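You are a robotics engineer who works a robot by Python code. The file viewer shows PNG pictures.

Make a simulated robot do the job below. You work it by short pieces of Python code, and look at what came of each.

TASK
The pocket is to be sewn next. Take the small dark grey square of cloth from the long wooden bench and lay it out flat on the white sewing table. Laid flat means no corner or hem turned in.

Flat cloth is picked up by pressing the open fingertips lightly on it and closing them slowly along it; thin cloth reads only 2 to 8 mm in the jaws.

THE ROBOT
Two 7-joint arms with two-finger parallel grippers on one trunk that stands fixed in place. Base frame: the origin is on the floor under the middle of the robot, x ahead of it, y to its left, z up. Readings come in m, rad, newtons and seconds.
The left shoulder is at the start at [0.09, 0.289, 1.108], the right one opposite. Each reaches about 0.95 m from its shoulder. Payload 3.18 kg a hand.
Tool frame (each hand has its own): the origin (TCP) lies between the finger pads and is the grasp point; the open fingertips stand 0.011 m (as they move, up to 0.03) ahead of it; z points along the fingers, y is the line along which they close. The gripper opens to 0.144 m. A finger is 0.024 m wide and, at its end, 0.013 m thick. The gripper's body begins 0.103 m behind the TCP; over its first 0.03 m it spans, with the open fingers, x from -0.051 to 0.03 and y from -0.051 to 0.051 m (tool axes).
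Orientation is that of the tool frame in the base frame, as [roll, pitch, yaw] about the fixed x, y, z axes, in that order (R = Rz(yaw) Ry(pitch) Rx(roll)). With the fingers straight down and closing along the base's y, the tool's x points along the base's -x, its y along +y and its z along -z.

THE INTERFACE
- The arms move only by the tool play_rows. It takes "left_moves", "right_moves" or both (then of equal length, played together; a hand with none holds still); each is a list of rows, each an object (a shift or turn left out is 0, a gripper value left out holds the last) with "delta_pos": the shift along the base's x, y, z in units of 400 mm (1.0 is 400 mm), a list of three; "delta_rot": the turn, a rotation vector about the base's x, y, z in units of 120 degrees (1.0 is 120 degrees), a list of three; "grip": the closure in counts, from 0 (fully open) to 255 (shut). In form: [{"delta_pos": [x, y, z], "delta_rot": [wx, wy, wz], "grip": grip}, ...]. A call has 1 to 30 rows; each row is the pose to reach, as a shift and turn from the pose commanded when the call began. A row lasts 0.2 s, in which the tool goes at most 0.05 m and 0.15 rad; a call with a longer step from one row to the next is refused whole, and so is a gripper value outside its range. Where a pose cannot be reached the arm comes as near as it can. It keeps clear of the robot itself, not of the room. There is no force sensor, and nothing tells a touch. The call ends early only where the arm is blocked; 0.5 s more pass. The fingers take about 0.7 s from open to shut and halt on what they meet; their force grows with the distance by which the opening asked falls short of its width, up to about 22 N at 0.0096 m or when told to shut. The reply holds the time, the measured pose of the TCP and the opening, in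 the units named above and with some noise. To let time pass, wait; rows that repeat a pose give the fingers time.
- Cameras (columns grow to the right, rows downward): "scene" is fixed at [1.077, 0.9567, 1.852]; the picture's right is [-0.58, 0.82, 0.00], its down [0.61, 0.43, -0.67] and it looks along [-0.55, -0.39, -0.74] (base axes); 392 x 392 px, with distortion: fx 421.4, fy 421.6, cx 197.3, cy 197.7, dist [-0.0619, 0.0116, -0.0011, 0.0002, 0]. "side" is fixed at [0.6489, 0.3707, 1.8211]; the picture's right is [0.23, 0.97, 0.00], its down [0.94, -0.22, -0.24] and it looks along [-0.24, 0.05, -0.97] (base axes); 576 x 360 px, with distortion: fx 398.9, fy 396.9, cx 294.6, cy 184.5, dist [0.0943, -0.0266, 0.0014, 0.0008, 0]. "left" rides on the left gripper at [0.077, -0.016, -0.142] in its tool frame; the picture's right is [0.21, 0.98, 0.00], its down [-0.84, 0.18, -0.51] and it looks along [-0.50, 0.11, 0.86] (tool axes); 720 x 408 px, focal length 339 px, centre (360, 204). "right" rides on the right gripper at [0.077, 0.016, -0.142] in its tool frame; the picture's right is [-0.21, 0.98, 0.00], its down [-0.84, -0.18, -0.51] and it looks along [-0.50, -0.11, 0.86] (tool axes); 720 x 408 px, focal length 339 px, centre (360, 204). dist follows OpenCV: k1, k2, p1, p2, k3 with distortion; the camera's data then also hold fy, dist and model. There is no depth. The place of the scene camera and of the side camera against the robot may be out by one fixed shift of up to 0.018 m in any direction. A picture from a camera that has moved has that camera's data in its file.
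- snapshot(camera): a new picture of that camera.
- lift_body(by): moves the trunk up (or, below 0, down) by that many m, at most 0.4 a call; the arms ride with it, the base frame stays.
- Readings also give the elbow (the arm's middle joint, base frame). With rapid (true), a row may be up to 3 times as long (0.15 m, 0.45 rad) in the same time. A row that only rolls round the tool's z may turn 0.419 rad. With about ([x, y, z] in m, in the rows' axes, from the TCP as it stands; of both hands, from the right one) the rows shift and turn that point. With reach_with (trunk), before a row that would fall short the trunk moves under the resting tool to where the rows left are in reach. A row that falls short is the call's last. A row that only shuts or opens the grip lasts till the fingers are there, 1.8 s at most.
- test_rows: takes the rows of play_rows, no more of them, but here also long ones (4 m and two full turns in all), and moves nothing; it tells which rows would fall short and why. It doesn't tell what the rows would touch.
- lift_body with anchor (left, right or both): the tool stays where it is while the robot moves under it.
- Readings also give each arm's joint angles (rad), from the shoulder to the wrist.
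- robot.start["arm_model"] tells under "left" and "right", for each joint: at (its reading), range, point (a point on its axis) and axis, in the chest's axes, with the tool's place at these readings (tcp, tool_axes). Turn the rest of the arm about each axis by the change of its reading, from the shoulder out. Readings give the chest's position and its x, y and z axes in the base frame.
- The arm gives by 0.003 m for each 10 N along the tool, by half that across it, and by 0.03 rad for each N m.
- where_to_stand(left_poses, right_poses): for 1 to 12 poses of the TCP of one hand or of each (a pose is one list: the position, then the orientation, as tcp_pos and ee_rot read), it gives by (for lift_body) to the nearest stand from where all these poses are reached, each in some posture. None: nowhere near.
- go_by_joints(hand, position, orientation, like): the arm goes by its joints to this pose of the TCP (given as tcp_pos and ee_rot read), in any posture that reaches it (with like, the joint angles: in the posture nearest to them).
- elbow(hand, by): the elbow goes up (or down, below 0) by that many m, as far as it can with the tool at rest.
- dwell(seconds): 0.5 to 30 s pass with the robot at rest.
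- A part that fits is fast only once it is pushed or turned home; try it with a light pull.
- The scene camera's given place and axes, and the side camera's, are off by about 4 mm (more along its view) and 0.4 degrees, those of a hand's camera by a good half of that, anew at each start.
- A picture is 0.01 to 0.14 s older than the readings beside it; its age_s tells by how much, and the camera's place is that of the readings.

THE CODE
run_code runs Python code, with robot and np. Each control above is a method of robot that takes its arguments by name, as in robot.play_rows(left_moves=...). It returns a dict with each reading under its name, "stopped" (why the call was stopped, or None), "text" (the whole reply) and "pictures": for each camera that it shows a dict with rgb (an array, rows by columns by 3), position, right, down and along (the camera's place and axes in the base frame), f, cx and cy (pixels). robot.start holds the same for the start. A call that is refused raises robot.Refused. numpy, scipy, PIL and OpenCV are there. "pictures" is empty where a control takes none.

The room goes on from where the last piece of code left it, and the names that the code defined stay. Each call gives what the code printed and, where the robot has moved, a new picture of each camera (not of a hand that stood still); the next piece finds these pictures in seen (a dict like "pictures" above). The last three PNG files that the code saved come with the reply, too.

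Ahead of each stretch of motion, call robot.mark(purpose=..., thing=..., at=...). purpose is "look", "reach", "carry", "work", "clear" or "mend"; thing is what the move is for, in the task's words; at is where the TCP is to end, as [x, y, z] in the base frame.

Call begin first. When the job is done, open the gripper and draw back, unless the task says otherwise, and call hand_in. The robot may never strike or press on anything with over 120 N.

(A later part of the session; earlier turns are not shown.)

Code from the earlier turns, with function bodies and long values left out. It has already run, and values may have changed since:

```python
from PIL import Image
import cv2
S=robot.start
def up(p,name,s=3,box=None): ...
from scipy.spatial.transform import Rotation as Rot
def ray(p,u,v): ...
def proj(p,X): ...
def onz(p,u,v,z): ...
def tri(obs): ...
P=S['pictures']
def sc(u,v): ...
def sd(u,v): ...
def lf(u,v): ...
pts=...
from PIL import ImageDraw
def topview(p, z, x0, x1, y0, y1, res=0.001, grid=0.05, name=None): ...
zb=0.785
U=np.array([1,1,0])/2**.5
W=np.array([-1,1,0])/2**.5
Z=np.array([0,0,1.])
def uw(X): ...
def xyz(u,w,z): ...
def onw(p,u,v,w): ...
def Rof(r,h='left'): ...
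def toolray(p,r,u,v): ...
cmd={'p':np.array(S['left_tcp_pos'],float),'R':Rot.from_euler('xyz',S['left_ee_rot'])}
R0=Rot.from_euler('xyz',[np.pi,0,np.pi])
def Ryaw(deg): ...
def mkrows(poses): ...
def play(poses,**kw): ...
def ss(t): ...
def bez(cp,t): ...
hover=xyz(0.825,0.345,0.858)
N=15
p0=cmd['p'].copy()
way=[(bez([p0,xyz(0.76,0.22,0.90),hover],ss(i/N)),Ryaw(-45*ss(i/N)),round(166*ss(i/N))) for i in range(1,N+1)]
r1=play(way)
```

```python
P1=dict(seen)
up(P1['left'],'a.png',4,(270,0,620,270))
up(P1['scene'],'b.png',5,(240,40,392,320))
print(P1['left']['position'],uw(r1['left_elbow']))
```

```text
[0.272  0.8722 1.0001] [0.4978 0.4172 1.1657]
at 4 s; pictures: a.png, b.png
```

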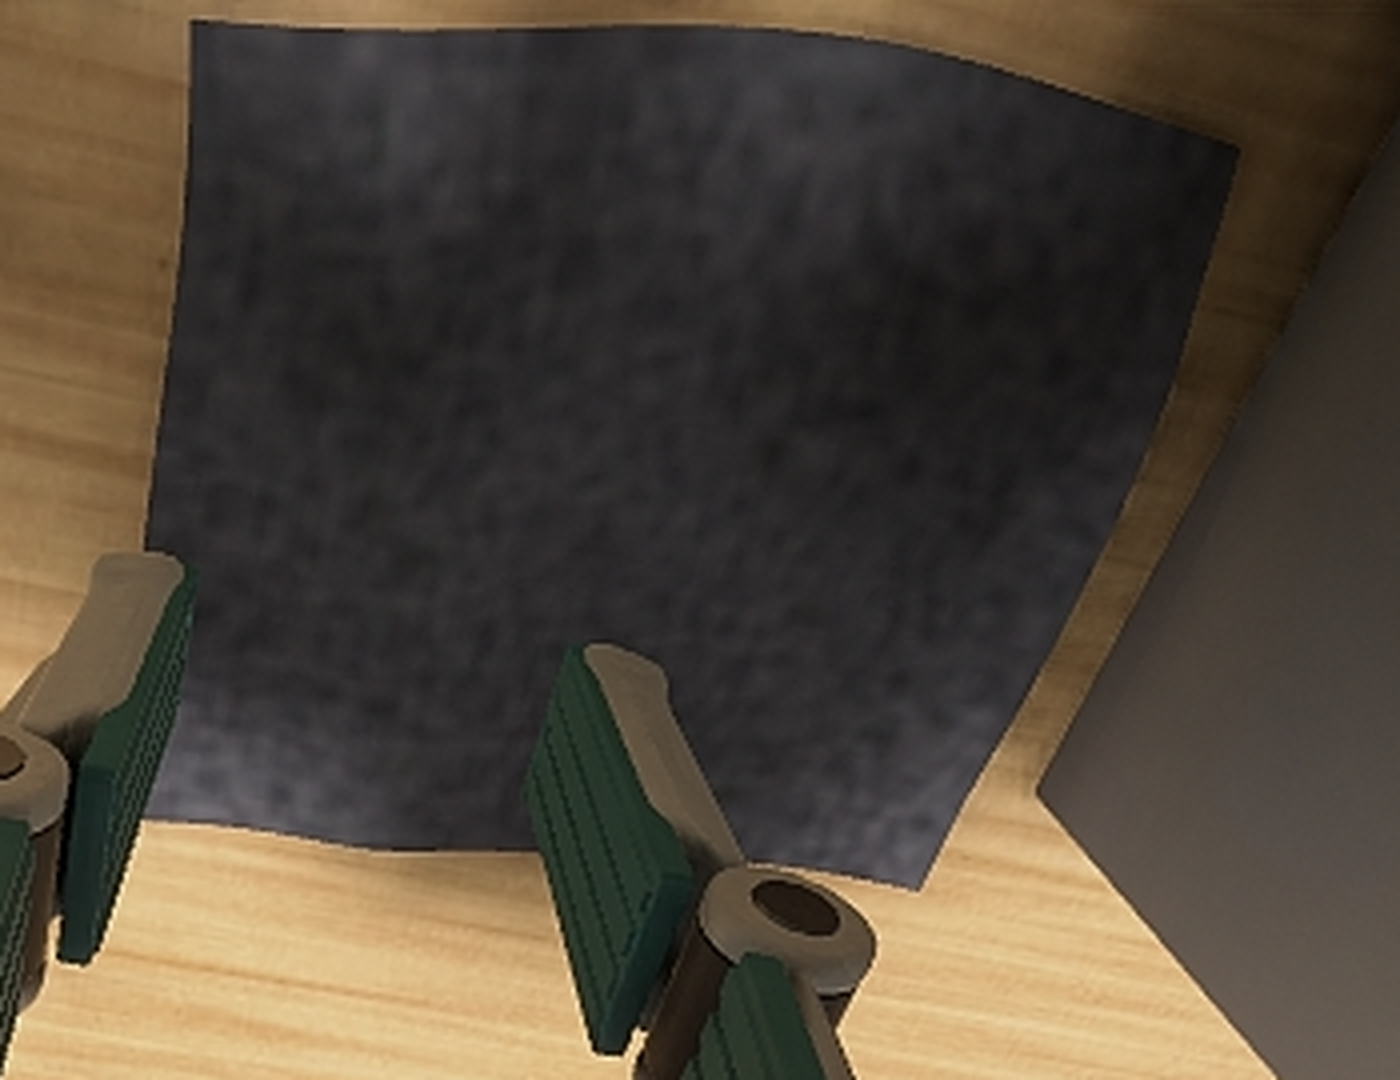

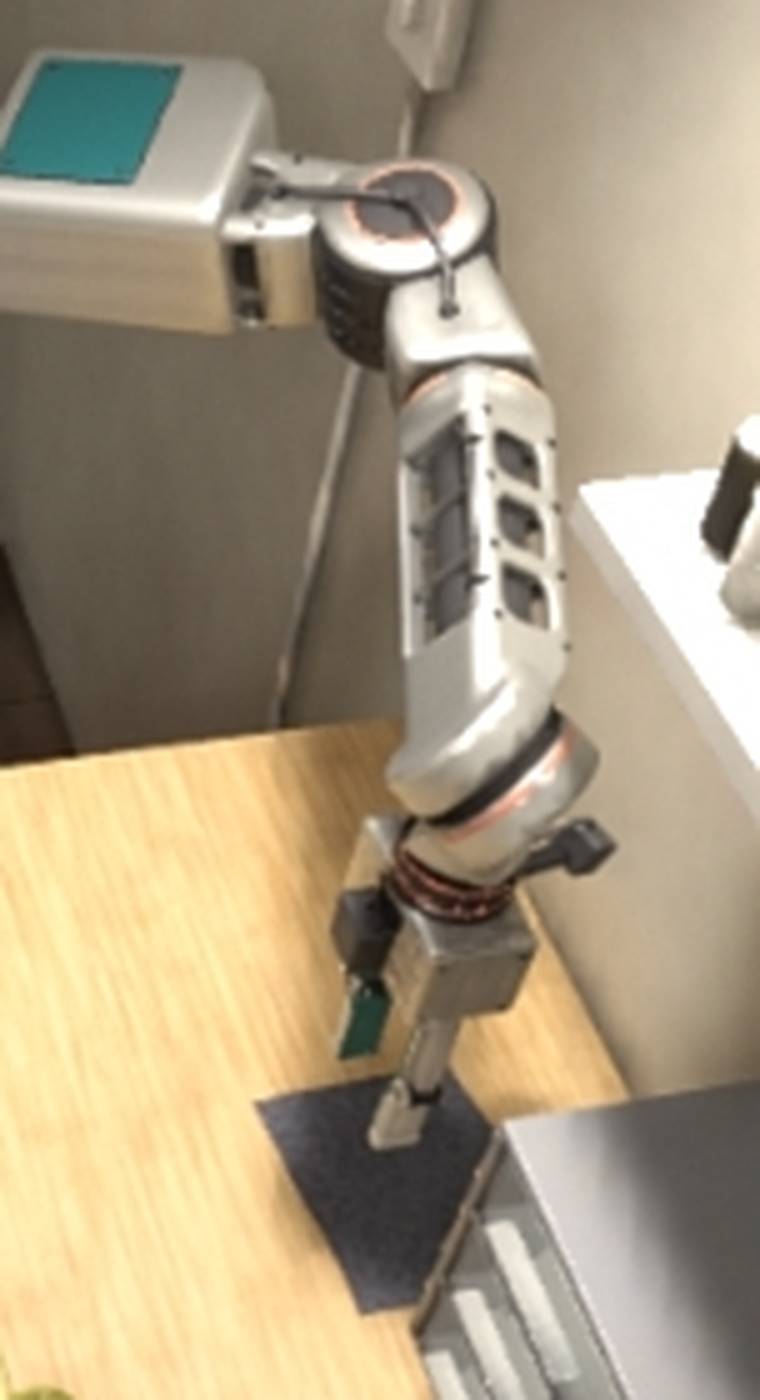

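```python
def l1(u,v):return (P1['left'],270+(u+.5)/4-.5,(v+.5)/4-.5)
def l0(u,v):return (P['left'],560+(u+.5)/5-.5,(v+.5)/5-.5)
def s0(u,v):return (P['side'],400+(u+.5)/8-.5,80+(v+.5)/8-.5)
for n,o in {'D':[l1(921,891),l0(371,785)],'box':[l1(1037,793),l0(476,773)],'B':[l1(191,20),l0(768,-10)],
 'Ds':[l1(921,891),s0(540,670)],'Bs':[l1(191,20),s0(274,184)],'Cs':[l1(1241,149),s0(689,354)],'boxs':[l1(1037,793),s0(608,628)],'As':[l0(189,347),s0(117,491)]}.items():
    X,e=tri(o);print(n,uw(X),e)
for z in (0.78,0.785,0.79):
    print(z,[uw(onz(*o,z))[:2] for o in (l0(189,347),l1(191,20),l1(1241,149),l1(921,891),l1(146,545))])
for (u,v,s) in [(198,568,-1),(573,646,1),(523,785,1)]:
    o,d=toolray(P1['left'],r1,*l1(u,v)[1:]); print(o+d*(s*0.025-o[1])/d[1], o+d*((0.012 if v<700 else -0.012)-o[0])/d[0])
a=toolray(P1['left'],r1,*l1(198,568)[1:]);b=toolray(P1['left'],r1,*l1(573,646)[1:])
for z in (0.02,0.025,0.028,0.03): print(z,a[0]+a[1]*(z-a[0][2])/a[1][2],b[0]+b[1]*(z-b[0][2])/b[1][2])
a=toolray(P['left'],S,*lf(428,268)[1:]);b=toolray(P['left'],S,*lf(1017,388)[1:])
for z in (0.005,0.008,0.011): print(z,a[0]+a[1]*(z-a[0][2])/a[1][2],b[0]+b[1]*(z-b[0][2])/b[1][2])
```

```text
D [0.9403 0.308  0.7889] [0.0001, 0.0001]
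box [0.9512 0.3325 0.7901] [0.0, 0.0]
B [0.7865 0.4188 0.7899] [0.0, 0.0]
Ds [0.939  0.3113 0.7945] [0.0019, 0.0019]
Bs [0.7868 0.4193 0.8007] [0.0009, 0.0009]
Cs [0.9296 0.4347 0.7979] [0.0023, 0.0023]
boxs [0.9505 0.3352 0.795 ] [0.0024, 0.0024]
As [0.7947 0.2962 0.7888] [0.0024, 0.0024]
0.78 [array([0.7984, 0.2976]), array([0.7855, 0.4185]), array([0.9377, 0.4343]), array([0.9459, 0.3031]), array([0.7891, 0.3412])]
0.785 [array([0.7959, 0.2953]), array([0.786 , 0.4187]), array([0.9348, 0.4341]), array([0.9428, 0.3058]), array([0.7896, 0.3431])]
0.79 [array([0.7935, 0.293 ]), array([0.7865, 0.4188]), array([0.9319, 0.4339]), array([0.9397, 0.3086]), array([0.79 , 0.345])]
[ 0.0003 -0.025   0.0628] [ 0.012  -0.0235  0.0324]
[0.0175 0.025  0.0169] [0.012  0.0286 0.0312]
[-0.0049  0.025   0.0203] [-0.012   0.0284  0.034 ]
0.02 [ 0.0167 -0.0229  0.02  ] [0.0163 0.0258 0.02  ]
0.025 [ 0.0148 -0.0232  0.025 ] [0.0144 0.027  0.025 ]
0.028 [ 0.0137 -0.0233  0.028 ] [0.0133 0.0278 0.028 ]
0.03 [ 0.0129 -0.0234  0.03  ] [0.0125 0.0283 0.03  ]
0.005 [ 0.0152 -0.0698  0.005 ] [0.0141 0.074  0.005 ]
0.008 [ 0.0139 -0.0709  0.008 ] [0.0128 0.0758 0.008 ]
0.011 [ 0.0127 -0.072   0.011 ] [0.0115 0.0776 0.011 ]
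at 4 s; pictures: none, as the robot has not moved
```

```python
g=xyz(0.834,0.360,0.8175)
p0=cmd['p'].copy()
ts=[0.2,0.45,0.68,0.84,0.94,1.0]
way=[(bez([p0,xyz(0.834,0.360,0.845),g],t),Ryaw(-45+4.5*ss(t/0.8)),166) for t in ts]
robot.mark(purpose='reach',thing='small dark grey square of cloth',at=[float(a) for a in g])
r2=play(way)
print(uw(r2['left_elbow']))
```

```text
time_s: 5.5
left_tcp_pos: [0.3342, 0.8444, 0.8182]
left_ee_rot: [3.14, 0.001, 2.435]
left_finger_gap: 0.0501
left_joint angles: [0.925, 1.773, -1.087, 1.23, 2.29, -1.546, -0.792]
left_elbow: [0.0701, 0.6518, 1.1529]
right_tcp_pos: [0.4951, 0.0095, 1.0683]
right_ee_rot: [-3.14, -0.003, -3.141]
right_finger_gap: 0.1434
right_joint angles: [2.302, 0.157, -1.639, 1.545, -1.682, 1.96, -2.403]
right_elbow: [0.4048, -0.3139, 1.2925]
left joints allow a turn about the tool's z of: [2.269, -4.189]
trunk travel left (down, up): [-0.191, 0.178]
chest position: [0.0703, 0.0008, 1.1118]
chest axes: [[0.9812, 0.0, -0.1931], [0.0, 1.0, 0.0], [0.1931, 0.0, 0.9812]]
cmd [0.3352 0.8443 0.8175] err mm [-0.9686  0.1145  0.7   ]
[0.5105 0.4113 1.1529]
at 6 s; pictures: scene, left, side
```

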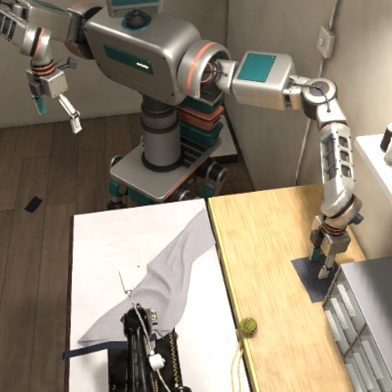

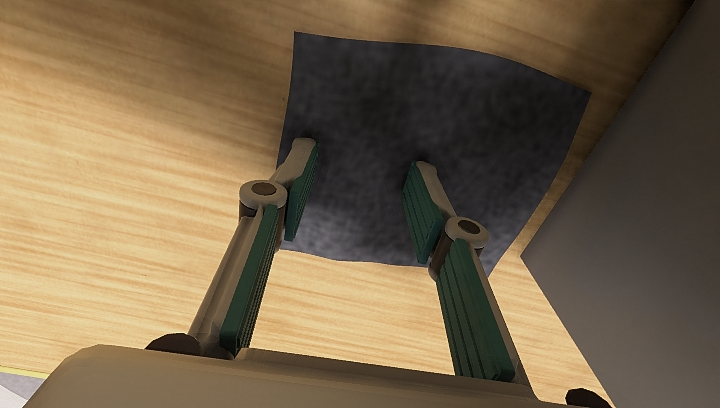

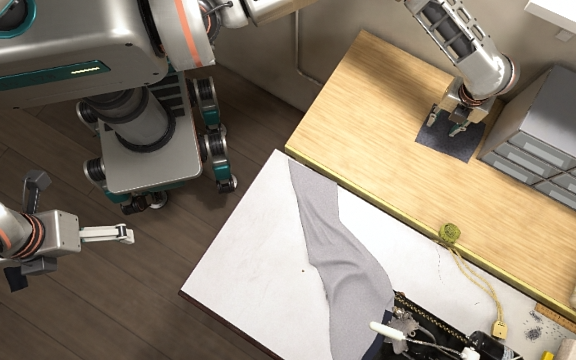

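```python
P2=dict(seen)
up(P2['left'],'a.png',4,(260,10,610,290))
def feats(pa,pb,mask=None):
    sift=cv2.SIFT_create(contrastThreshold=0.005)
    cl=cv2.createCLAHE(3,(6,6))
    ga=cl.apply(cv2.cvtColor(pa['rgb'],cv2.COLOR_RGB2GRAY));gb=cl.apply(cv2.cvtColor(pb['rgb'],cv2.COLOR_RGB2GRAY))
    ka,da=sift.detectAndCompute(ga,None);kb,db=sift.detectAndCompute(gb,None)
    m=cv2.BFMatcher().knnMatch(da,db,k=2)
    out=[]
    for a,b in m:
        if a.distance<0.7*b.distance:
            A=ka[a.queryIdx].pt;B=kb[a.trainIdx].pt
            if np.hypot(A[0]-B[0],A[1]-B[1])<8: continue
            X,e=tri([(pa,*A),(pb,*B)])
            if e[0]<0.001: out.append(np.r_[uw(X),e[0]])
    return np.array(out)
o=feats(P1['left'],P2['left']); print(len(o)); print(o[np.argsort(o[:,0])][:80]); print(np.median(o[:,2]))
```

```text
365
[[0.6036 0.1092 0.7814 0.0005]
 [0.6109 0.1524 0.7828 0.0003]
 [0.6178 0.1825 0.7825 0.0004]
 [0.618  0.1146 0.7808 0.0005]
 [0.6187 0.1654 0.7823 0.0004]
 [0.6194 0.1969 0.7829 0.0003]
 [0.6219 0.1993 0.7824 0.0001]
 [0.6219 0.1639 0.7815 0.0003]
 [0.6246 0.1968 0.7825 0.0005]
 [0.6289 0.2292 0.7831 0.0003]
 [0.631  0.2331 0.7828 0.0004]
 [0.6314 0.218  0.7821 0.0002]
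 [0.632  0.1955 0.7822 0.0002]
 [0.632  0.2262 0.7831 0.0002]
 [0.6329 0.2486 0.783  0.0002]
 [0.6336 0.2422 0.7833 0.0003]
 [0.6338 0.2326 0.7826 0.0003]
 [0.6354 0.2107 0.7827 0.0003]
 [0.6354 0.2107 0.7827 0.0003]
 [0.6362 0.2237 0.7826 0.0001]
 [0.6374 0.172  0.783  0.0002]
 [0.6374 0.172  0.783  0.0002]
 [0.6376 0.2318 0.7822 0.0003]
 [0.6379 0.2389 0.7833 0.0004]
 [0.6382 0.2289 0.7829 0.0002]
 [0.6388 0.2494 0.7829 0.0002]
 [0.6394 0.1825 0.7826 0.0003]
 [0.6402 0.2034 0.7819 0.0003]
 [0.642  0.2663 0.7831 0.0002]
 [0.6421 0.2494 0.7835 0.0004]
 [0.6436 0.285  0.7834 0.0001]
 [0.6439 0.1978 0.7828 0.0004]
 [0.6442 0.2331 0.7826 0.0003]
 [0.6448 0.2564 0.7833 0.0002]
 [0.6448 0.2564 0.7833 0.0002]
 [0.6448 0.2262 0.7835 0.0003]
 [0.6453 0.2797 0.7833 0.0002]
 [0.646  0.2288 0.7828 0.0003]
 [0.646  0.2288 0.7828 0.0003]
 [0.6462 0.267  0.7837 0.0002]
 [0.6463 0.1819 0.7826 0.0003]
 [0.6471 0.2881 0.7831 0.0001]
 [0.6473 0.2205 0.7822 0.0002]
 [0.6477 0.1978 0.7823 0.    ]
 [0.6481 0.3066 0.7846 0.0002]
 [0.6493 0.2996 0.7842 0.0003]
 [0.6493 0.2996 0.7842 0.0003]
 [0.6499 0.2695 0.7843 0.0003]
 [0.65   0.2573 0.7841 0.0004]
 [0.65   0.2573 0.7841 0.0004]
 [0.6512 0.2337 0.7835 0.0002]
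 [0.6512 0.2215 0.7831 0.0005]
 [0.6514 0.247  0.7844 0.0004]
 [0.6514 0.247  0.7844 0.0004]
 [0.6514 0.302  0.784  0.0003]
 [0.6514 0.2869 0.7839 0.0002]
 [0.6521 0.2222 0.7811 0.0001]
 [0.6521 0.2127 0.7827 0.0004]
 [0.6524 0.2997 0.7844 0.0001]
 [0.6531 0.2261 0.7835 0.0004]
 [0.6532 0.3414 0.7847 0.0003]
 [0.6535 0.2325 0.7825 0.0002]
 [0.6544 0.2662 0.7835 0.0004]
 [0.6546 0.2218 0.7832 0.0004]
 [0.6552 0.1754 0.7809 0.0007]
 [0.6554 0.2622 0.7835 0.0003]
 [0.6554 0.343  0.7851 0.0003]
 [0.6556 0.2995 0.7843 0.0002]
 [0.6556 0.2995 0.7843 0.0002]
 [0.6558 0.2423 0.7835 0.0003]
 [0.6559 0.2252 0.7826 0.0004]
 [0.6565 0.2039 0.7826 0.0003]
 [0.6567 0.297  0.7845 0.0002]
 [0.657  0.3024 0.7839 0.0001]
 [0.657  0.2527 0.785  0.0004]
 [0.6574 0.2333 0.7819 0.0001]
 [0.6579 0.29   0.7854 0.0004]
 [0.658  0.1818 0.7818 0.0005]
 [0.6586 0.1984 0.7828 0.0002]
 [0.6586 0.2861 0.7852 0.0004]]
0.7832637395068016
at 6 s; pictures: a.png
```

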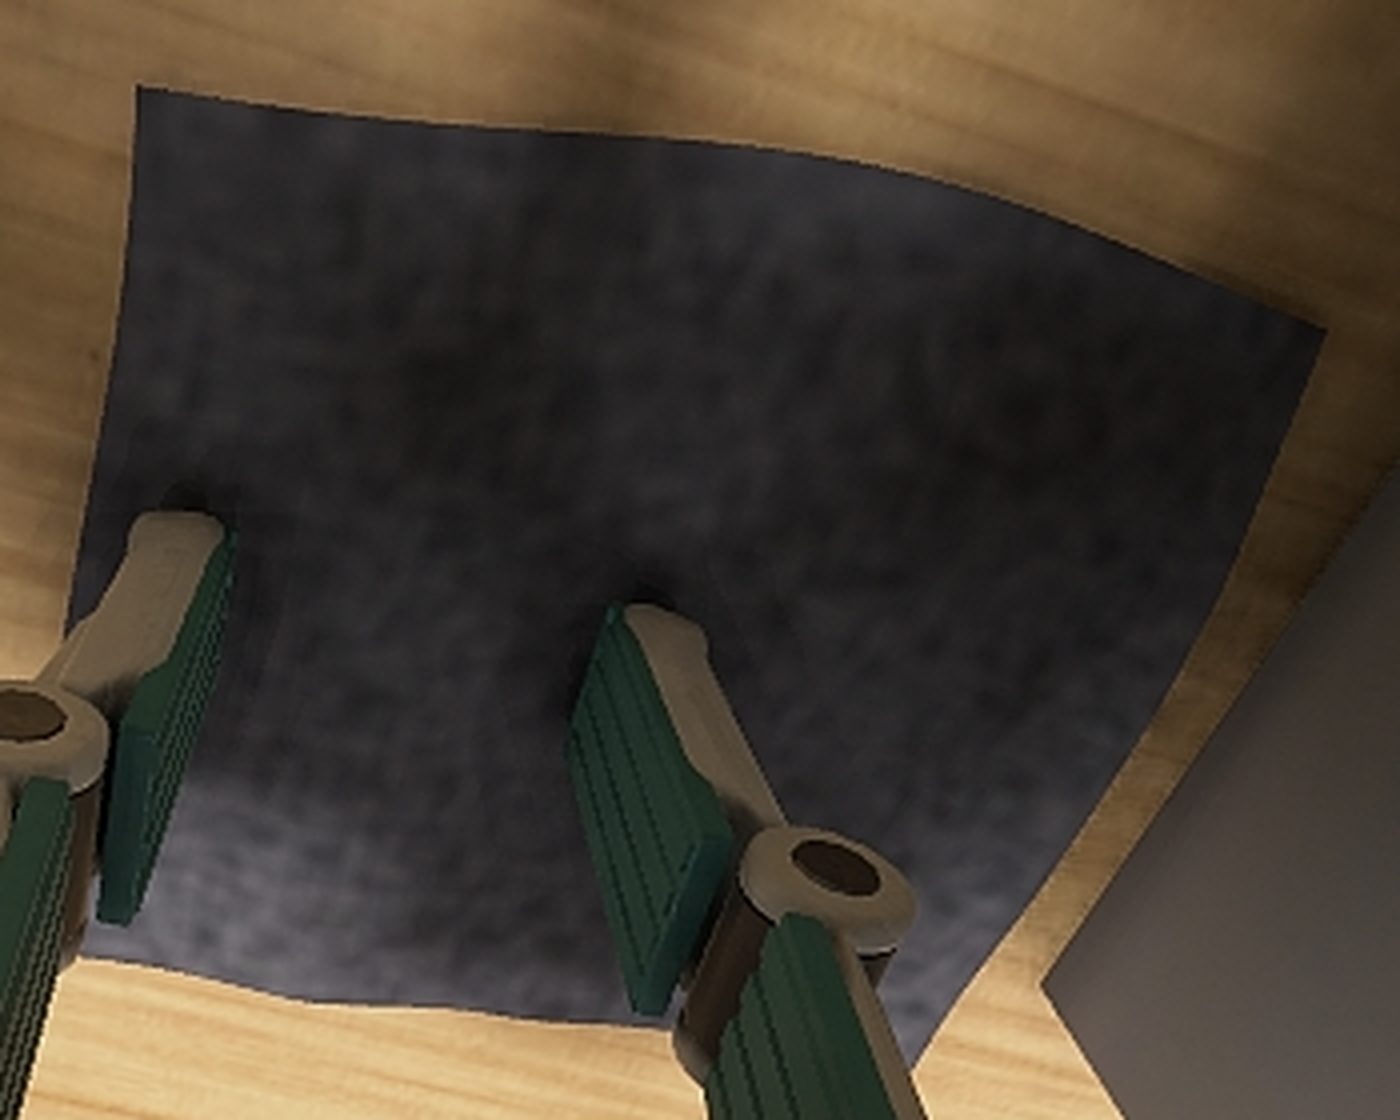

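```python
g=xyz(0.834,0.360,0.8135)
robot.mark(purpose='reach',thing='small dark grey square of cloth',at=[float(a) for a in g])
r3=play([(g+Z*0.002,cmd['R'],166),(g,cmd['R'],166)])
up(r3['pictures']['left'],'a.png',4,(260,10,610,290)) if 'left' in r3['pictures'] else None
```

```text
time_s: 6.2
left_tcp_pos: [0.3349, 0.8444, 0.8174]
left_ee_rot: [3.14, 0.001, 2.435]
left_finger_gap: 0.0501
left_joint angles: [0.923, 1.772, -1.093, 1.227, 2.29, -1.539, -0.798]
left_elbow: [0.0704, 0.6508, 1.1515]
right_tcp_pos: [0.4949, 0.0091, 1.0684]
right_ee_rot: [-3.14, -0.001, -3.141]
right_finger_gap: 0.1434
right_joint angles: [2.302, 0.157, -1.639, 1.545, -1.682, 1.96, -2.403]
right_elbow: [0.4048, -0.3139, 1.2925]
left joints allow a turn about the tool's z of: [2.269, -4.189]
trunk travel left (down, up): [-0.191, 0.178]
chest position: [0.0702, 0.0003, 1.1119]
chest axes: [[0.9812, 0.0001, -0.1927], [0.0, 1.0, 0.0005], [0.1927, -0.0005, 0.9812]]
cmd [0.3352 0.8443 0.8135] err mm [-0.2686  0.1145  3.9   ]
at 6 s; pictures: scene, side
```

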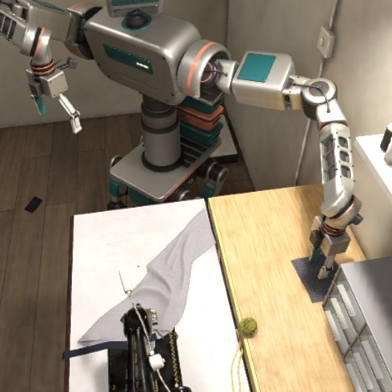

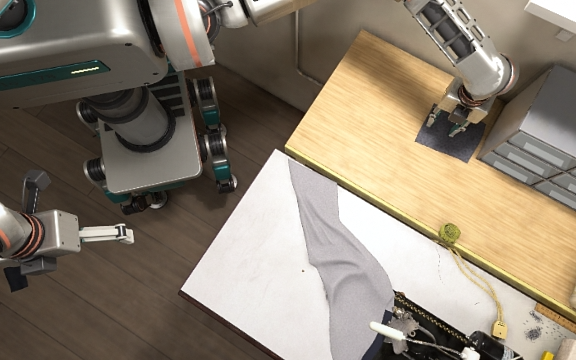

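```python
g0=cmd['p'].copy()
way=[(g0+Z*(0.001+0.0012*i/10),cmd['R'],round(166+8.9*i)) for i in range(1,11)]
robot.mark(purpose='reach',thing='small dark grey square of cloth',at=[float(a) for a in way[-1][0]])
r4=play(way)
q=robot.snapshot(camera='left')['pictures']['left']
up(q,'a.png',4,(230,10,580,290))
```

```text
time_s: 29.0
left_tcp_pos: [0.3351, 0.8446, 0.8169]
left_ee_rot: [3.141, 0.0, 2.437]
left_finger_gap: 0.002
left_joint angles: [0.922, 1.77, -1.091, 1.227, 2.29, -1.541, -0.794]
left_elbow: [0.0704, 0.6508, 1.1515]
right_tcp_pos: [0.4951, 0.0095, 1.0682]
right_ee_rot: [-3.14, -0.003, -3.141]
right_finger_gap: 0.1434
right_joint angles: [2.302, 0.157, -1.639, 1.545, -1.682, 1.96, -2.403]
right_elbow: [0.4048, -0.3139, 1.2925]
left joints allow a turn about the tool's z of: [2.269, -4.189]
trunk travel left (down, up): [-0.191, 0.178]
chest position: [0.0704, 0.0008, 1.1118]
chest axes: [[0.9812, 0.0, -0.1932], [0.0, 1.0, 0.0], [0.1932, 0.0, 0.9812]]
cmd [0.3352 0.8443 0.8157] err mm [-0.0686  0.3145  1.2   ]
at 30 s; pictures: scene, left, side, a.png
```

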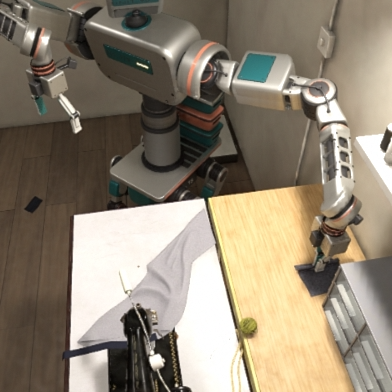

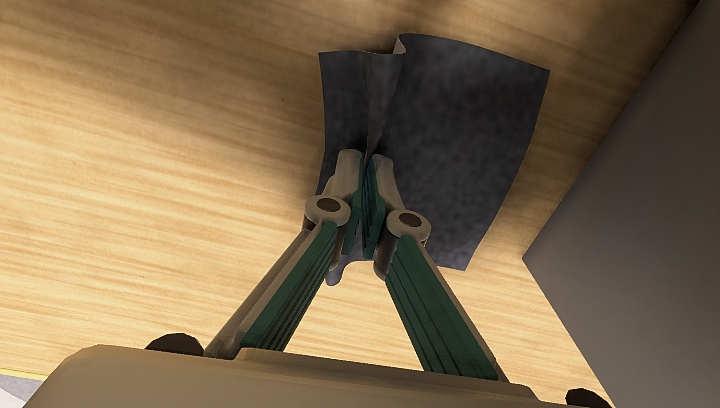

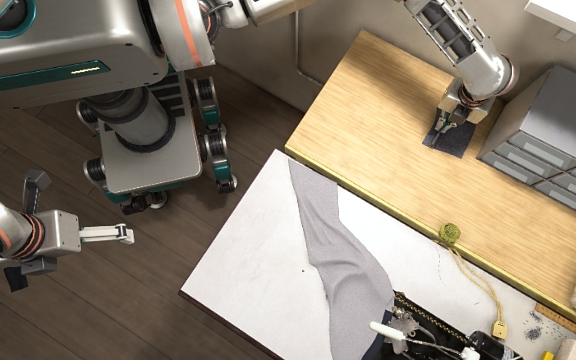

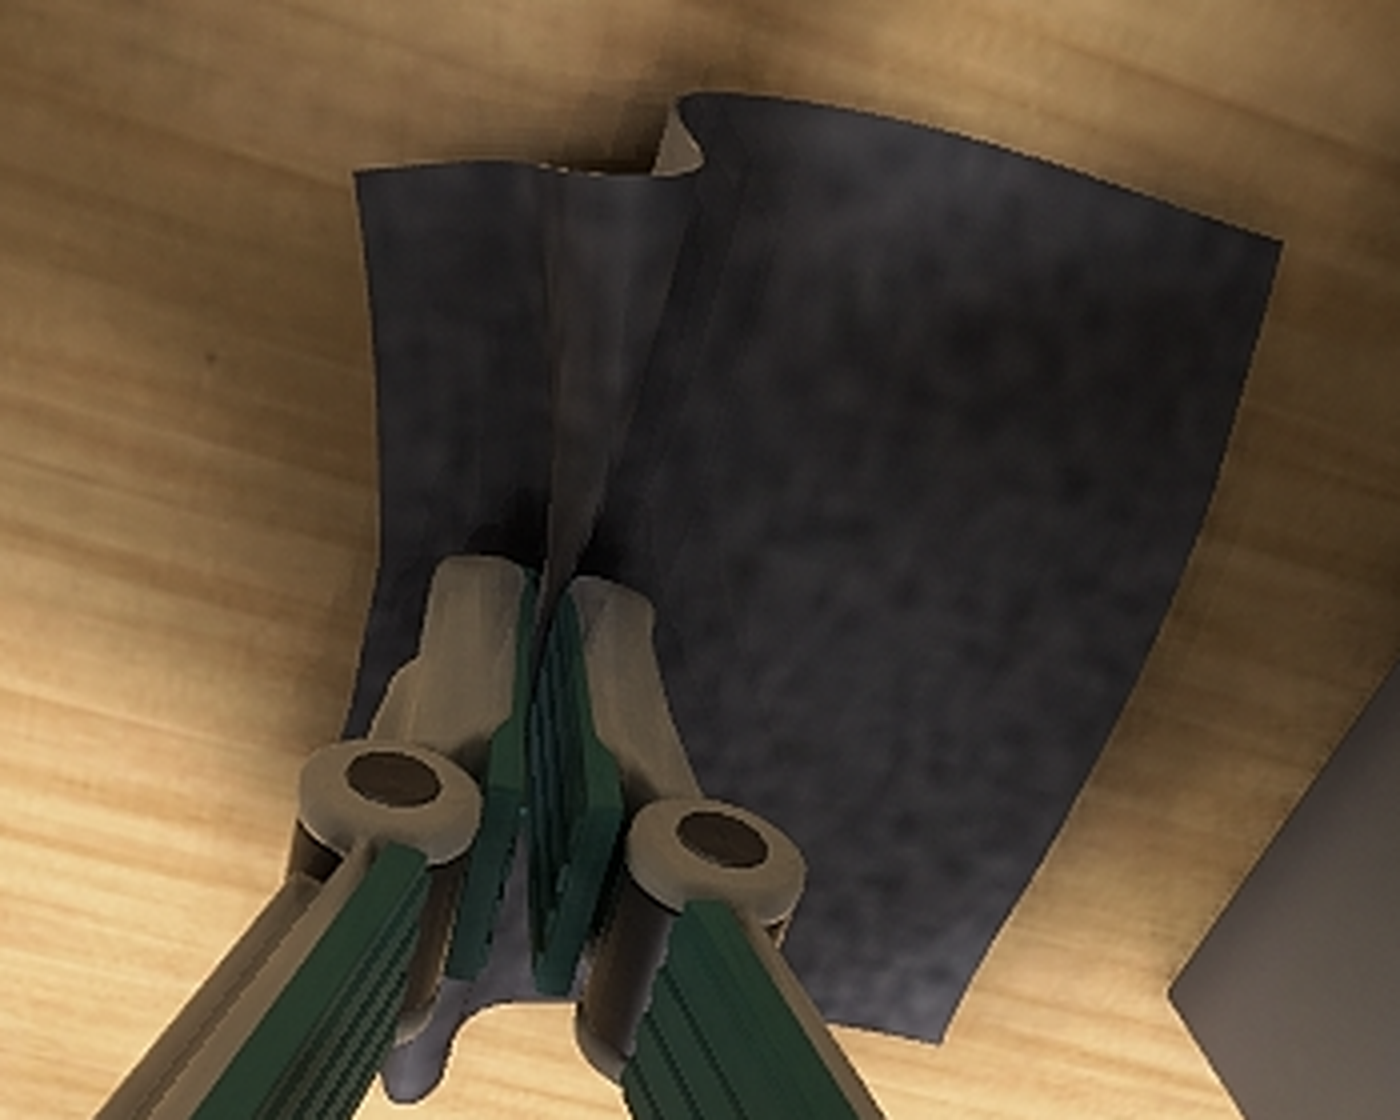

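```python
p0=cmd['p'].copy()
e=xyz(0.765,0.19,0.945)
N=14
cp=[p0,xyz(0.834,0.358,0.885),xyz(0.80,0.29,0.935),e]
way=[(bez(cp,ss(i/N)),cmd['R'],255) for i in range(1,N+1)]
print(np.array([uw(w[0]) for w in way]))
print(robot.test_rows(left_moves=mkrows(way))['text'])
robot.mark(purpose='carry',thing='small dark grey square of cloth',at=[float(a) for a in e])
r5=play(way)
```

```text
[[0.834  0.3599 0.8187]
 [0.8337 0.3591 0.827 ]
 [0.8326 0.3566 0.8394]
 [0.8302 0.3513 0.8545]
 [0.8261 0.3423 0.8709]
 [0.8202 0.329  0.8873]
 [0.8126 0.3117 0.9026]
 [0.8038 0.2911 0.9159]
 [0.7945 0.2685 0.9266]
 [0.7854 0.2454 0.9345]
 [0.7773 0.224  0.9398]
 [0.7708 0.2063 0.943 ]
 [0.7665 0.1944 0.9445]
 [0.765  0.19   0.945 ]]
every row is in reach
time_s: 38.6
left_tcp_pos: [0.4059, 0.6766, 0.9459]
left_ee_rot: [3.141, 0.0, 2.437]
left_finger_gap: 0.0025
left_joint angles: [0.833, 1.799, -0.592, 1.705, 2.403, -1.965, -0.056]
left_elbow: [0.0696, 0.6484, 1.1793]
right_tcp_pos: [0.495, 0.0095, 1.0683]
right_ee_rot: [-3.14, -0.001, -3.141]
right_finger_gap: 0.144
right_joint angles: [2.293, 0.157, -1.642, 1.545, -1.682, 1.955, -2.403]
right_elbow: [0.4044, -0.3155, 1.2926]
left joints allow a turn about the tool's z of: [3.142, -3.84]
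trunk travel left (down, up): [-0.191, 0.178]
chest position: [0.0689, 0.0013, 1.1139]
chest axes: [[0.9823, 0.0, -0.1873], [0.0, 1.0, 0.0], [0.1873, 0.0, 0.9823]]
cmd [0.4066 0.6753 0.945 ] err mm [-0.6864  1.313   0.9   ]
at 39 s; pictures: scene, left, side
```

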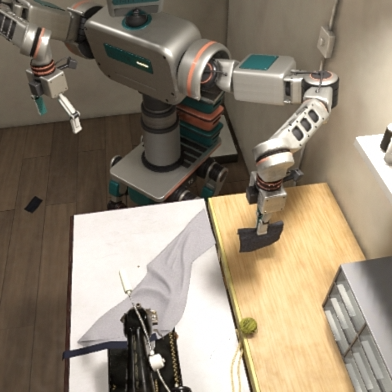

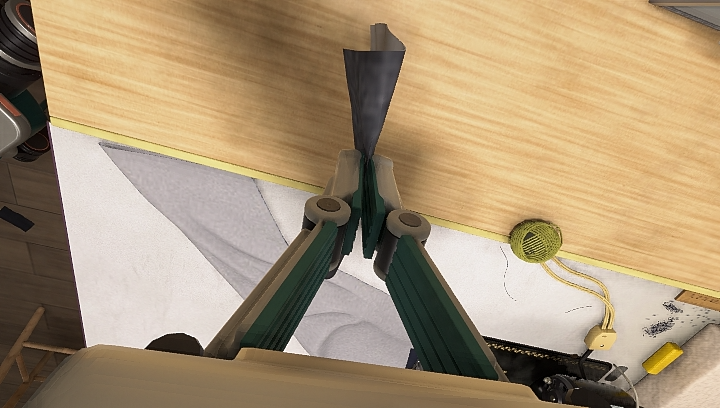

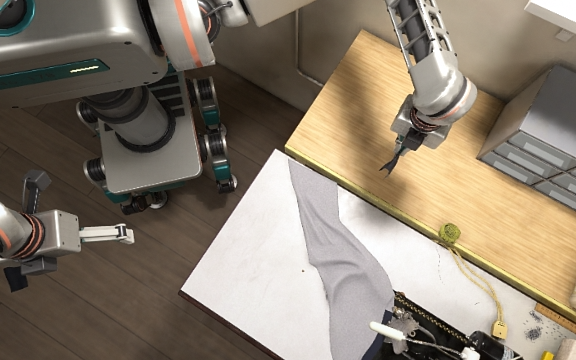

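```python
P5=dict(seen)
up(P5['left'],'a.png',6,(290,0,460,200))
up(P5['scene'],'b.png',12,(220,195,300,275))
up(P5['side'],'c.png',12,(360,115,440,195))
```

```text
at 39 s; pictures: a.png, b.png, c.png
```

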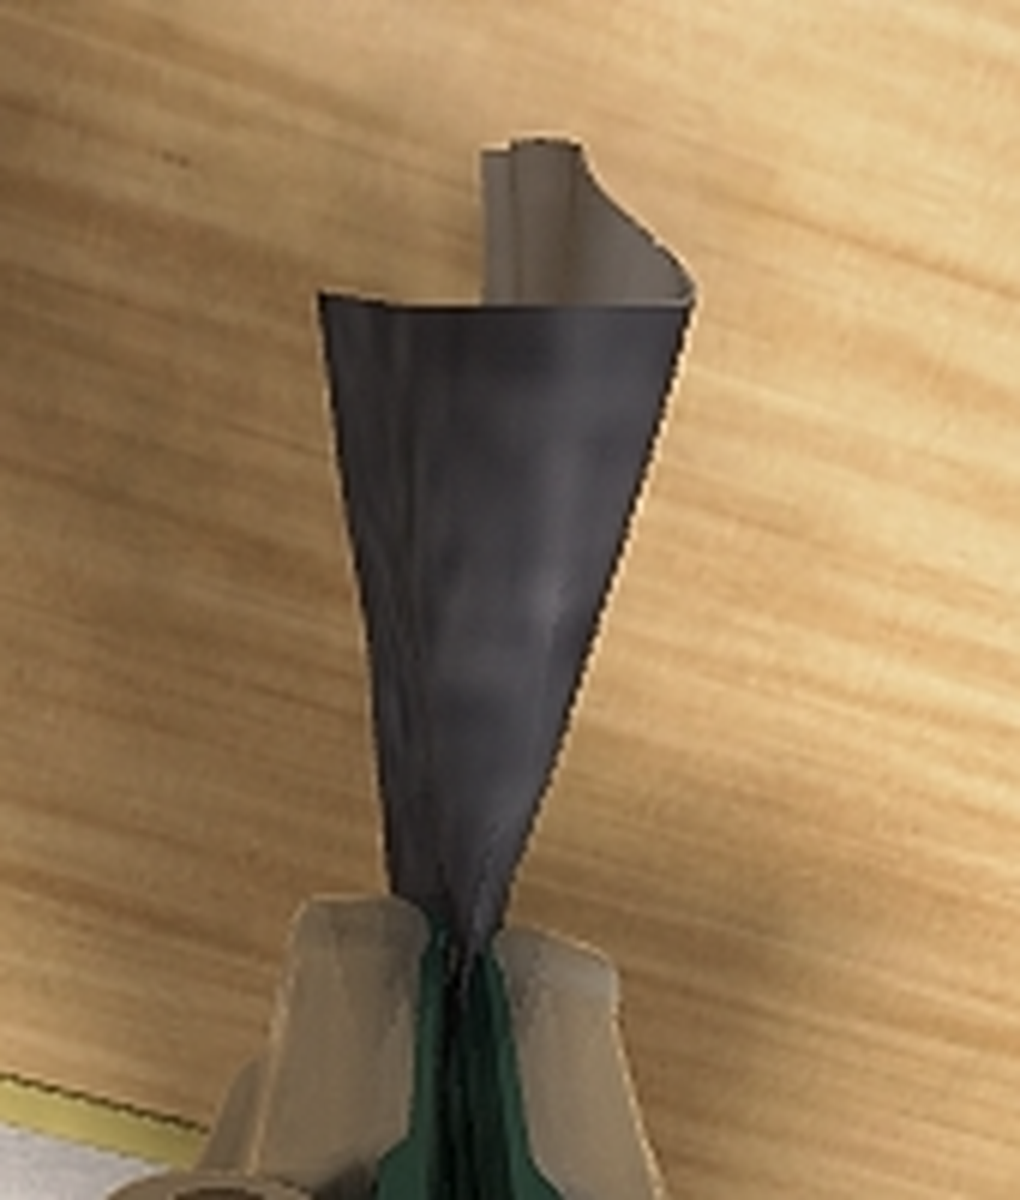

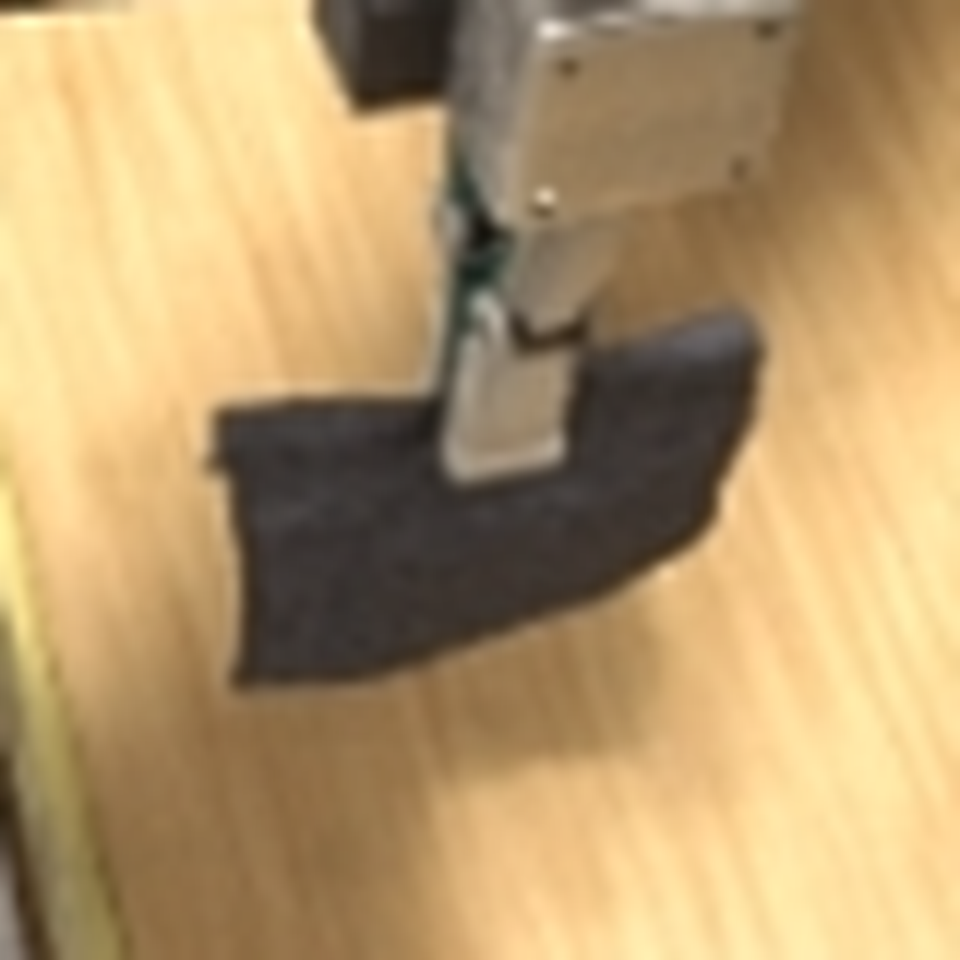

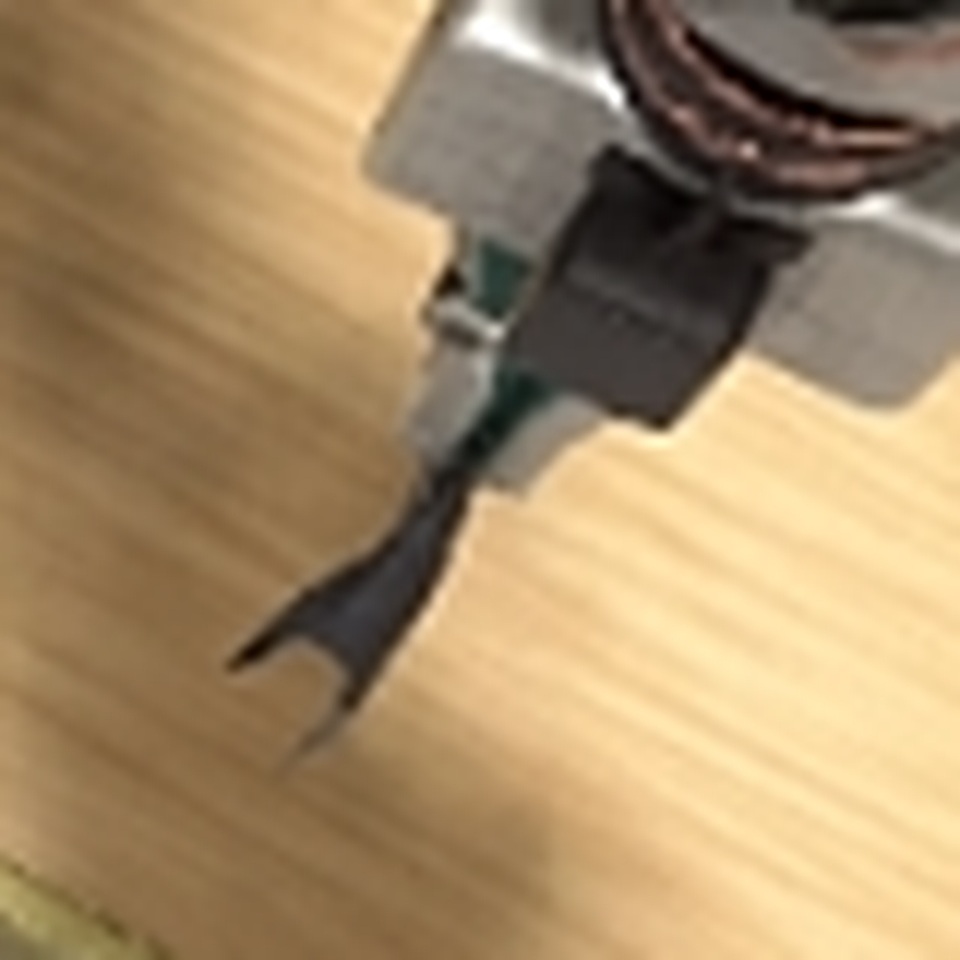

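```python
o=feats(P['left'],P5['left']); print(o)
L5=P5['left']
print('lc',uw(tri([lf(802,153),(L5,256.5,179)])[0]))
print('dot',uw(tri([lf(552,381),(P['right'],657.5,115)])[0]))
up(L5,'a.png',3,(30,100,430,400))
def l5(u,v):return (L5,290+(u+.5)/6-.5,(v+.5)/6-.5)
def s5(u,v):return (P5['scene'],220+(u+.5)/12-.5,195+(v+.5)/12-.5)
def d5(u,v):return (P5['side'],360+(u+.5)/12-.5,115+(v+.5)/12-.5)
tip=tri([s5(445,475),d5(490,490)])[0]
print('tip',uw(tip),'D',uw(tri([s5(235,690),d5(280,770)])[0]),'A',uw(tri([s5(205,465),d5(225,670)])[0]))
p0=cmd['p'].copy()
q=xyz(0.70,-0.232,0.878); e=xyz(0.603,-0.232,0.816)
dense=[bez([p0,xyz(0.745,0.0,0.945),xyz(0.748,-0.232,0.917),q],t) for t in np.linspace(0,1,200)]+[bez([q,xyz(0.655,-0.232,0.841),e],t) for t in np.linspace(0,1,80)[1:]]
dense=np.array(dense);s=np.r_[0,np.cumsum(np.linalg.norm(np.diff(dense,axis=0),axis=1))]
v=np.array([.2,.5,.8,1,1,1,1,1,1,.95,.85,.75,.65,.55,.47,.42,.38,.35,.33,.32,.31,.3,.29,.27,.24,.18,.1])
si=np.cumsum(v)/v.sum()*s[-1]
way=[(np.array([np.interp(a,s,dense[:,k]) for k in range(3)]),Ryaw(-40.5-4.5*ss(a/0.35)),255) for a in si]
print(np.diff(si).max()); print(np.array([uw(w[0]) for w in way]))
print(robot.test_rows(left_moves=mkrows(way))['text'])
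```

```text
[[ 0.7921 -0.1403  0.7779  0.    ]
 [ 0.7921 -0.1403  0.7779  0.    ]
 [ 0.5751  0.0519  0.7665  0.0003]
 [ 0.628   0.0178  0.7682  0.0001]
 [ 0.6313  0.0166  0.7676  0.0007]
 [ 0.6013  0.0429  0.765   0.0002]
 [ 0.6356  0.0206  0.7664  0.    ]
 [ 0.6195  0.0383  0.7647  0.0001]
 [ 0.6155  0.0471  0.7649  0.0001]
 [ 0.6659  0.0427  0.7654  0.0001]
 [ 0.6569  0.0555  0.7652  0.0001]
 [ 0.6569  0.0555  0.7652  0.0001]
 [ 0.6699  0.0495  0.7663  0.0002]
 [ 0.6639  0.0567  0.7662  0.0001]
 [ 1.1043 -0.0349  0.7606  0.0007]
 [ 0.8416  0.2046  0.7909  0.0003]
 [ 0.8613  0.2027  0.7901  0.0001]
 [ 0.8613  0.2027  0.7901  0.0001]
 [ 0.8512  0.2088  0.7908  0.0002]
 [ 0.8566  0.2091  0.7907  0.0002]
 [ 0.8448  0.218   0.7908  0.0001]
 [ 0.903   0.2147  0.7908  0.0001]
 [ 0.8508  0.23    0.7907  0.0001]
 [ 0.9086  0.2149  0.7912  0.0003]
 [ 0.8505  0.2472  0.7914  0.0001]
 [ 0.8618  0.2521  0.7913  0.0003]
 [ 1.0392  0.2079  0.7907  0.0001]
 [ 1.0496  0.2124  0.7907  0.0006]
 [ 0.8732  0.2622  0.7912  0.0001]
 [ 0.9015  0.2598  0.7911  0.    ]
 [ 0.9015  0.2598  0.7911  0.    ]
 [ 0.9266  0.2562  0.7919  0.0003]
 [ 0.8498  0.2751  0.7928  0.0002]
 [ 0.8587  0.2743  0.7916  0.0002]
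 [ 0.9303  0.2637  0.7897  0.0005]
 [ 1.0904  0.2257  0.7906  0.0006]
 [ 0.8811  0.2888  0.7924  0.0002]
 [ 0.8889  0.2886  0.792   0.0001]
 [ 1.0612  0.2543  0.7913  0.0007]]
lc [0.6795 0.0853 0.7651]
dot [ 0.7217 -0.1652  0.7537]
tip [0.7748 0.1916 0.9186] D [0.772  0.1482 0.8384] A [0.7494 0.1406 0.8997]
0.03692405538029364
[[ 0.7642  0.1827  0.945 ]
 [ 0.7624  0.1643  0.9448]
 [ 0.7599  0.1349  0.9443]
 [ 0.757   0.0981  0.943 ]
 [ 0.7543  0.0613  0.9411]
 [ 0.7519  0.0245  0.9386]
 [ 0.7494 -0.0122  0.9355]
 [ 0.7467 -0.0488  0.9317]
 [ 0.7436 -0.0853  0.9271]
 [ 0.7401 -0.1198  0.9218]
 [ 0.7361 -0.1504  0.916 ]
 [ 0.7314 -0.1769  0.9096]
 [ 0.7257 -0.1992  0.9027]
 [ 0.7188 -0.2166  0.8951]
 [ 0.7097 -0.2284  0.8863]
 [ 0.6984 -0.232   0.8767]
 [ 0.6874 -0.232   0.868 ]
 [ 0.6771 -0.232   0.8603]
 [ 0.6671 -0.232   0.8532]
 [ 0.6573 -0.232   0.8466]
 [ 0.6477 -0.232   0.8405]
 [ 0.6382 -0.232   0.8348]
 [ 0.6289 -0.232   0.8294]
 [ 0.6201 -0.232   0.8247]
 [ 0.6123 -0.232   0.8206]
 [ 0.6063 -0.232   0.8176]
 [ 0.603  -0.232   0.816 ]]
every row is in reach
at 44 s; pictures: scene, side, a.png
```

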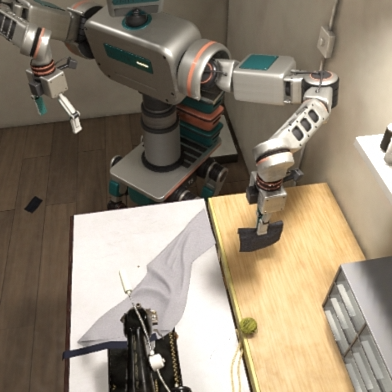

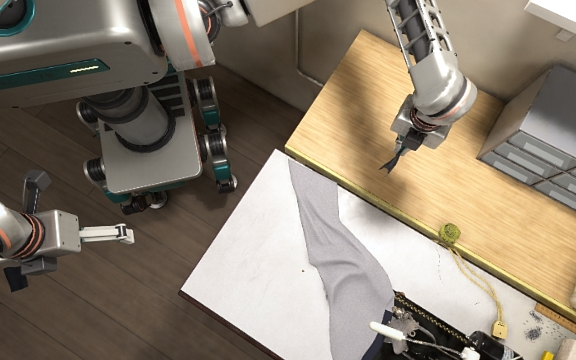

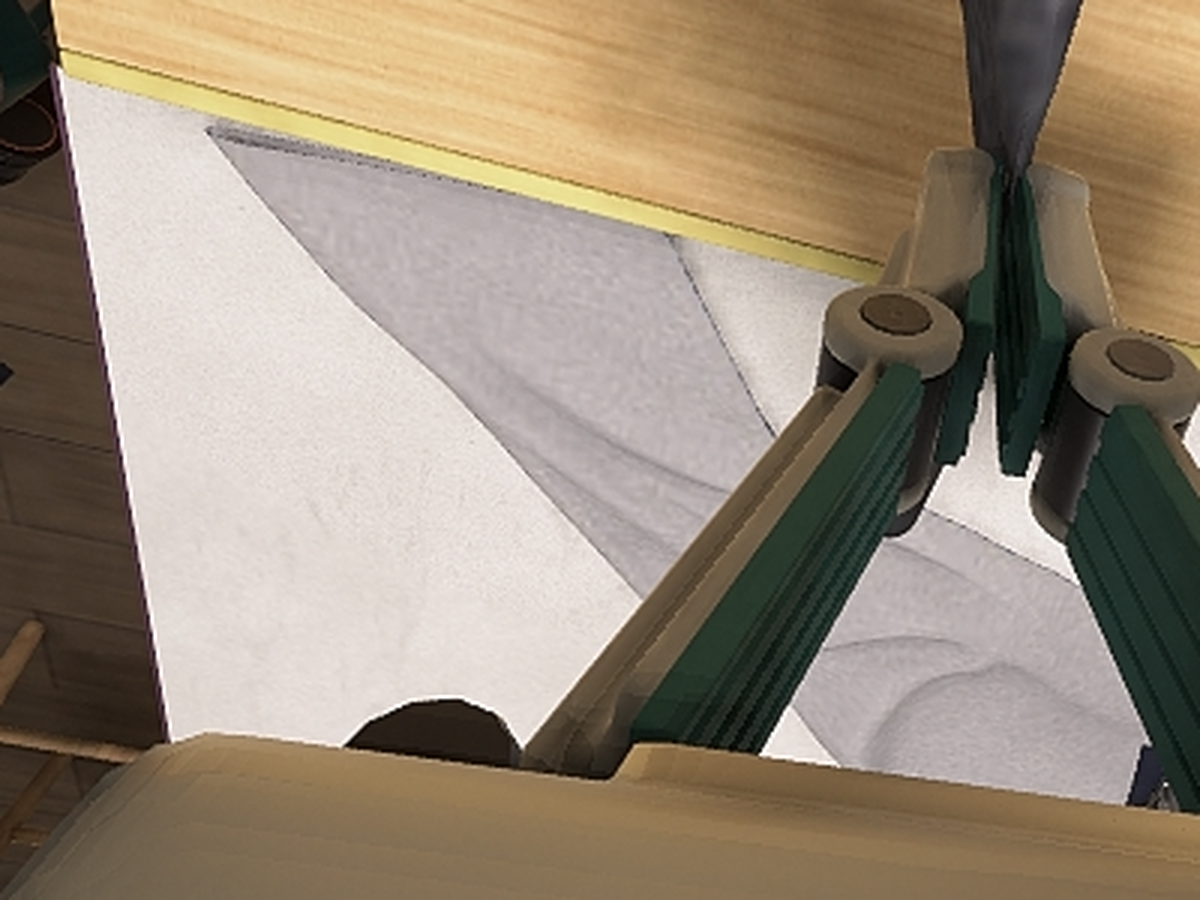

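```python
q=xyz(0.70,-0.232,0.881); e=xyz(0.603,-0.232,0.819)
dense=[bez([p0,xyz(0.745,0.0,0.945),xyz(0.748,-0.232,0.920),q],t) for t in np.linspace(0,1,200)]+[bez([q,xyz(0.655,-0.232,0.844),e],t) for t in np.linspace(0,1,80)[1:]]
dense=np.array(dense);s=np.r_[0,np.cumsum(np.linalg.norm(np.diff(dense,axis=0),axis=1))]
si=np.cumsum(v)/v.sum()*s[-1]
way=[(np.array([np.interp(a,s,dense[:,k]) for k in range(3)]),Ryaw(-40.5-4.5*ss(a/0.35)),255) for a in si]
robot.mark(purpose='carry',thing='small dark grey square of cloth',at=[float(a) for a in e])
r6=play(way)
```

```text
time_s: 51.3
left_tcp_pos: [0.5902, 0.2628, 0.8204]
left_ee_rot: [3.139, 0.004, 2.353]
left_finger_gap: 0.0021
left_joint angles: [1.33, 0.705, -1.07, 1.733, 2.103, -2.286, 0.953]
left_elbow: [0.3635, 0.5058, 0.9965]
right_tcp_pos: [0.4951, 0.0095, 1.0682]
right_ee_rot: [-3.14, -0.003, -3.141]
right_finger_gap: 0.144
right_joint angles: [2.3, 0.157, -1.641, 1.545, -1.682, 1.958, -2.403]
right_elbow: [0.4045, -0.3172, 1.2908]
left joints allow a turn about the tool's z of: [4.189, -2.269]
trunk travel left (down, up): [-0.191, 0.178]
chest position: [0.0704, -0.0002, 1.1129]
chest axes: [[0.9814, 0.0, -0.1921], [0.0, 1.0, 0.0], [0.1921, 0.0, 0.9814]]
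cmd [0.5904 0.2623 0.819 ] err mm [-0.2342  0.4634  1.4   ]
at 52 s; pictures: scene, left, side
```

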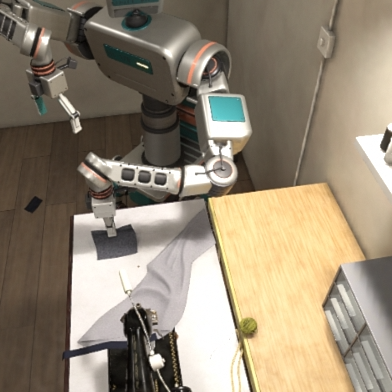

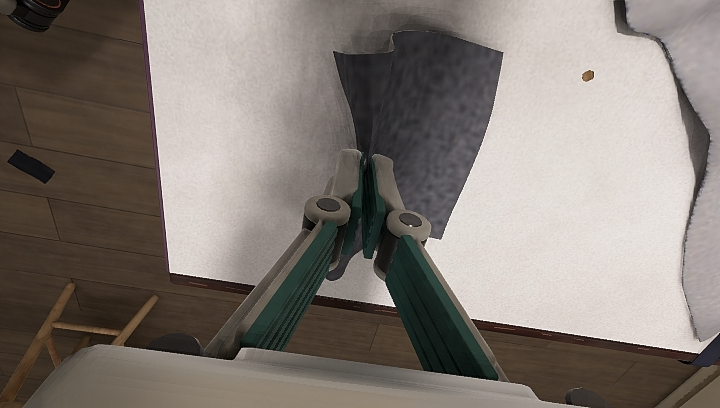

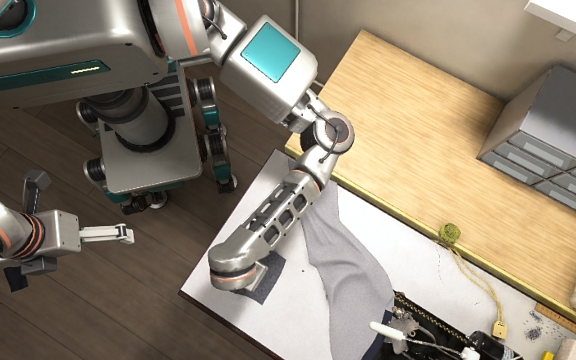

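```python
P6=dict(seen);L6=P6['left']
up(L6,'a.png',4,(280,10,630,300))
up(P6['scene'],'b.png',12,(75,200,155,280))
g=cv2.cvtColor(L6['rgb'],cv2.COLOR_RGB2GRAY).astype(float)
def blob(p,u,v,r):
    g=cv2.cvtColor(p['rgb'],cv2.COLOR_RGB2GRAY).astype(float)[v-r:v+r+1,u-r:u+r+1]
    w=np.clip(np.median(g)-g-20,0,None);yy,xx=np.mgrid[v-r:v+r+1,u-r:u+r+1]
    return (p,(w*xx).sum()/w.sum(),(w*yy).sum()/w.sum())
b6=blob(L6,587,76,14);b0=blob(P['left'],276,190,6);print(b6[1:],b0[1:])
X,e_=tri([b6,b0]);print('dot',uw(X),e_)
X,e_=tri([(L6,169.5,272.5),lf(117,265)]);print('T1',uw(X),e_)
for z in (0.76,): print([uw(onz(L6,*a,z)) for a in [(503,52),(441,239)]])
```

```text
(np.float64(587.9923711986623), np.float64(75.30995924339011)) (np.float64(275.8253796095445), np.float64(190.1941431670282))
dot [ 0.7189 -0.1606  0.7607] [0.0008, 0.0008]
T1 [ 0.477  -0.3628  0.7588] [0.001, 0.001]
[array([ 0.6681, -0.1597,  0.76  ]), array([ 0.6761, -0.2875,  0.76  ])]
at 52 s; pictures: a.png, b.png
```

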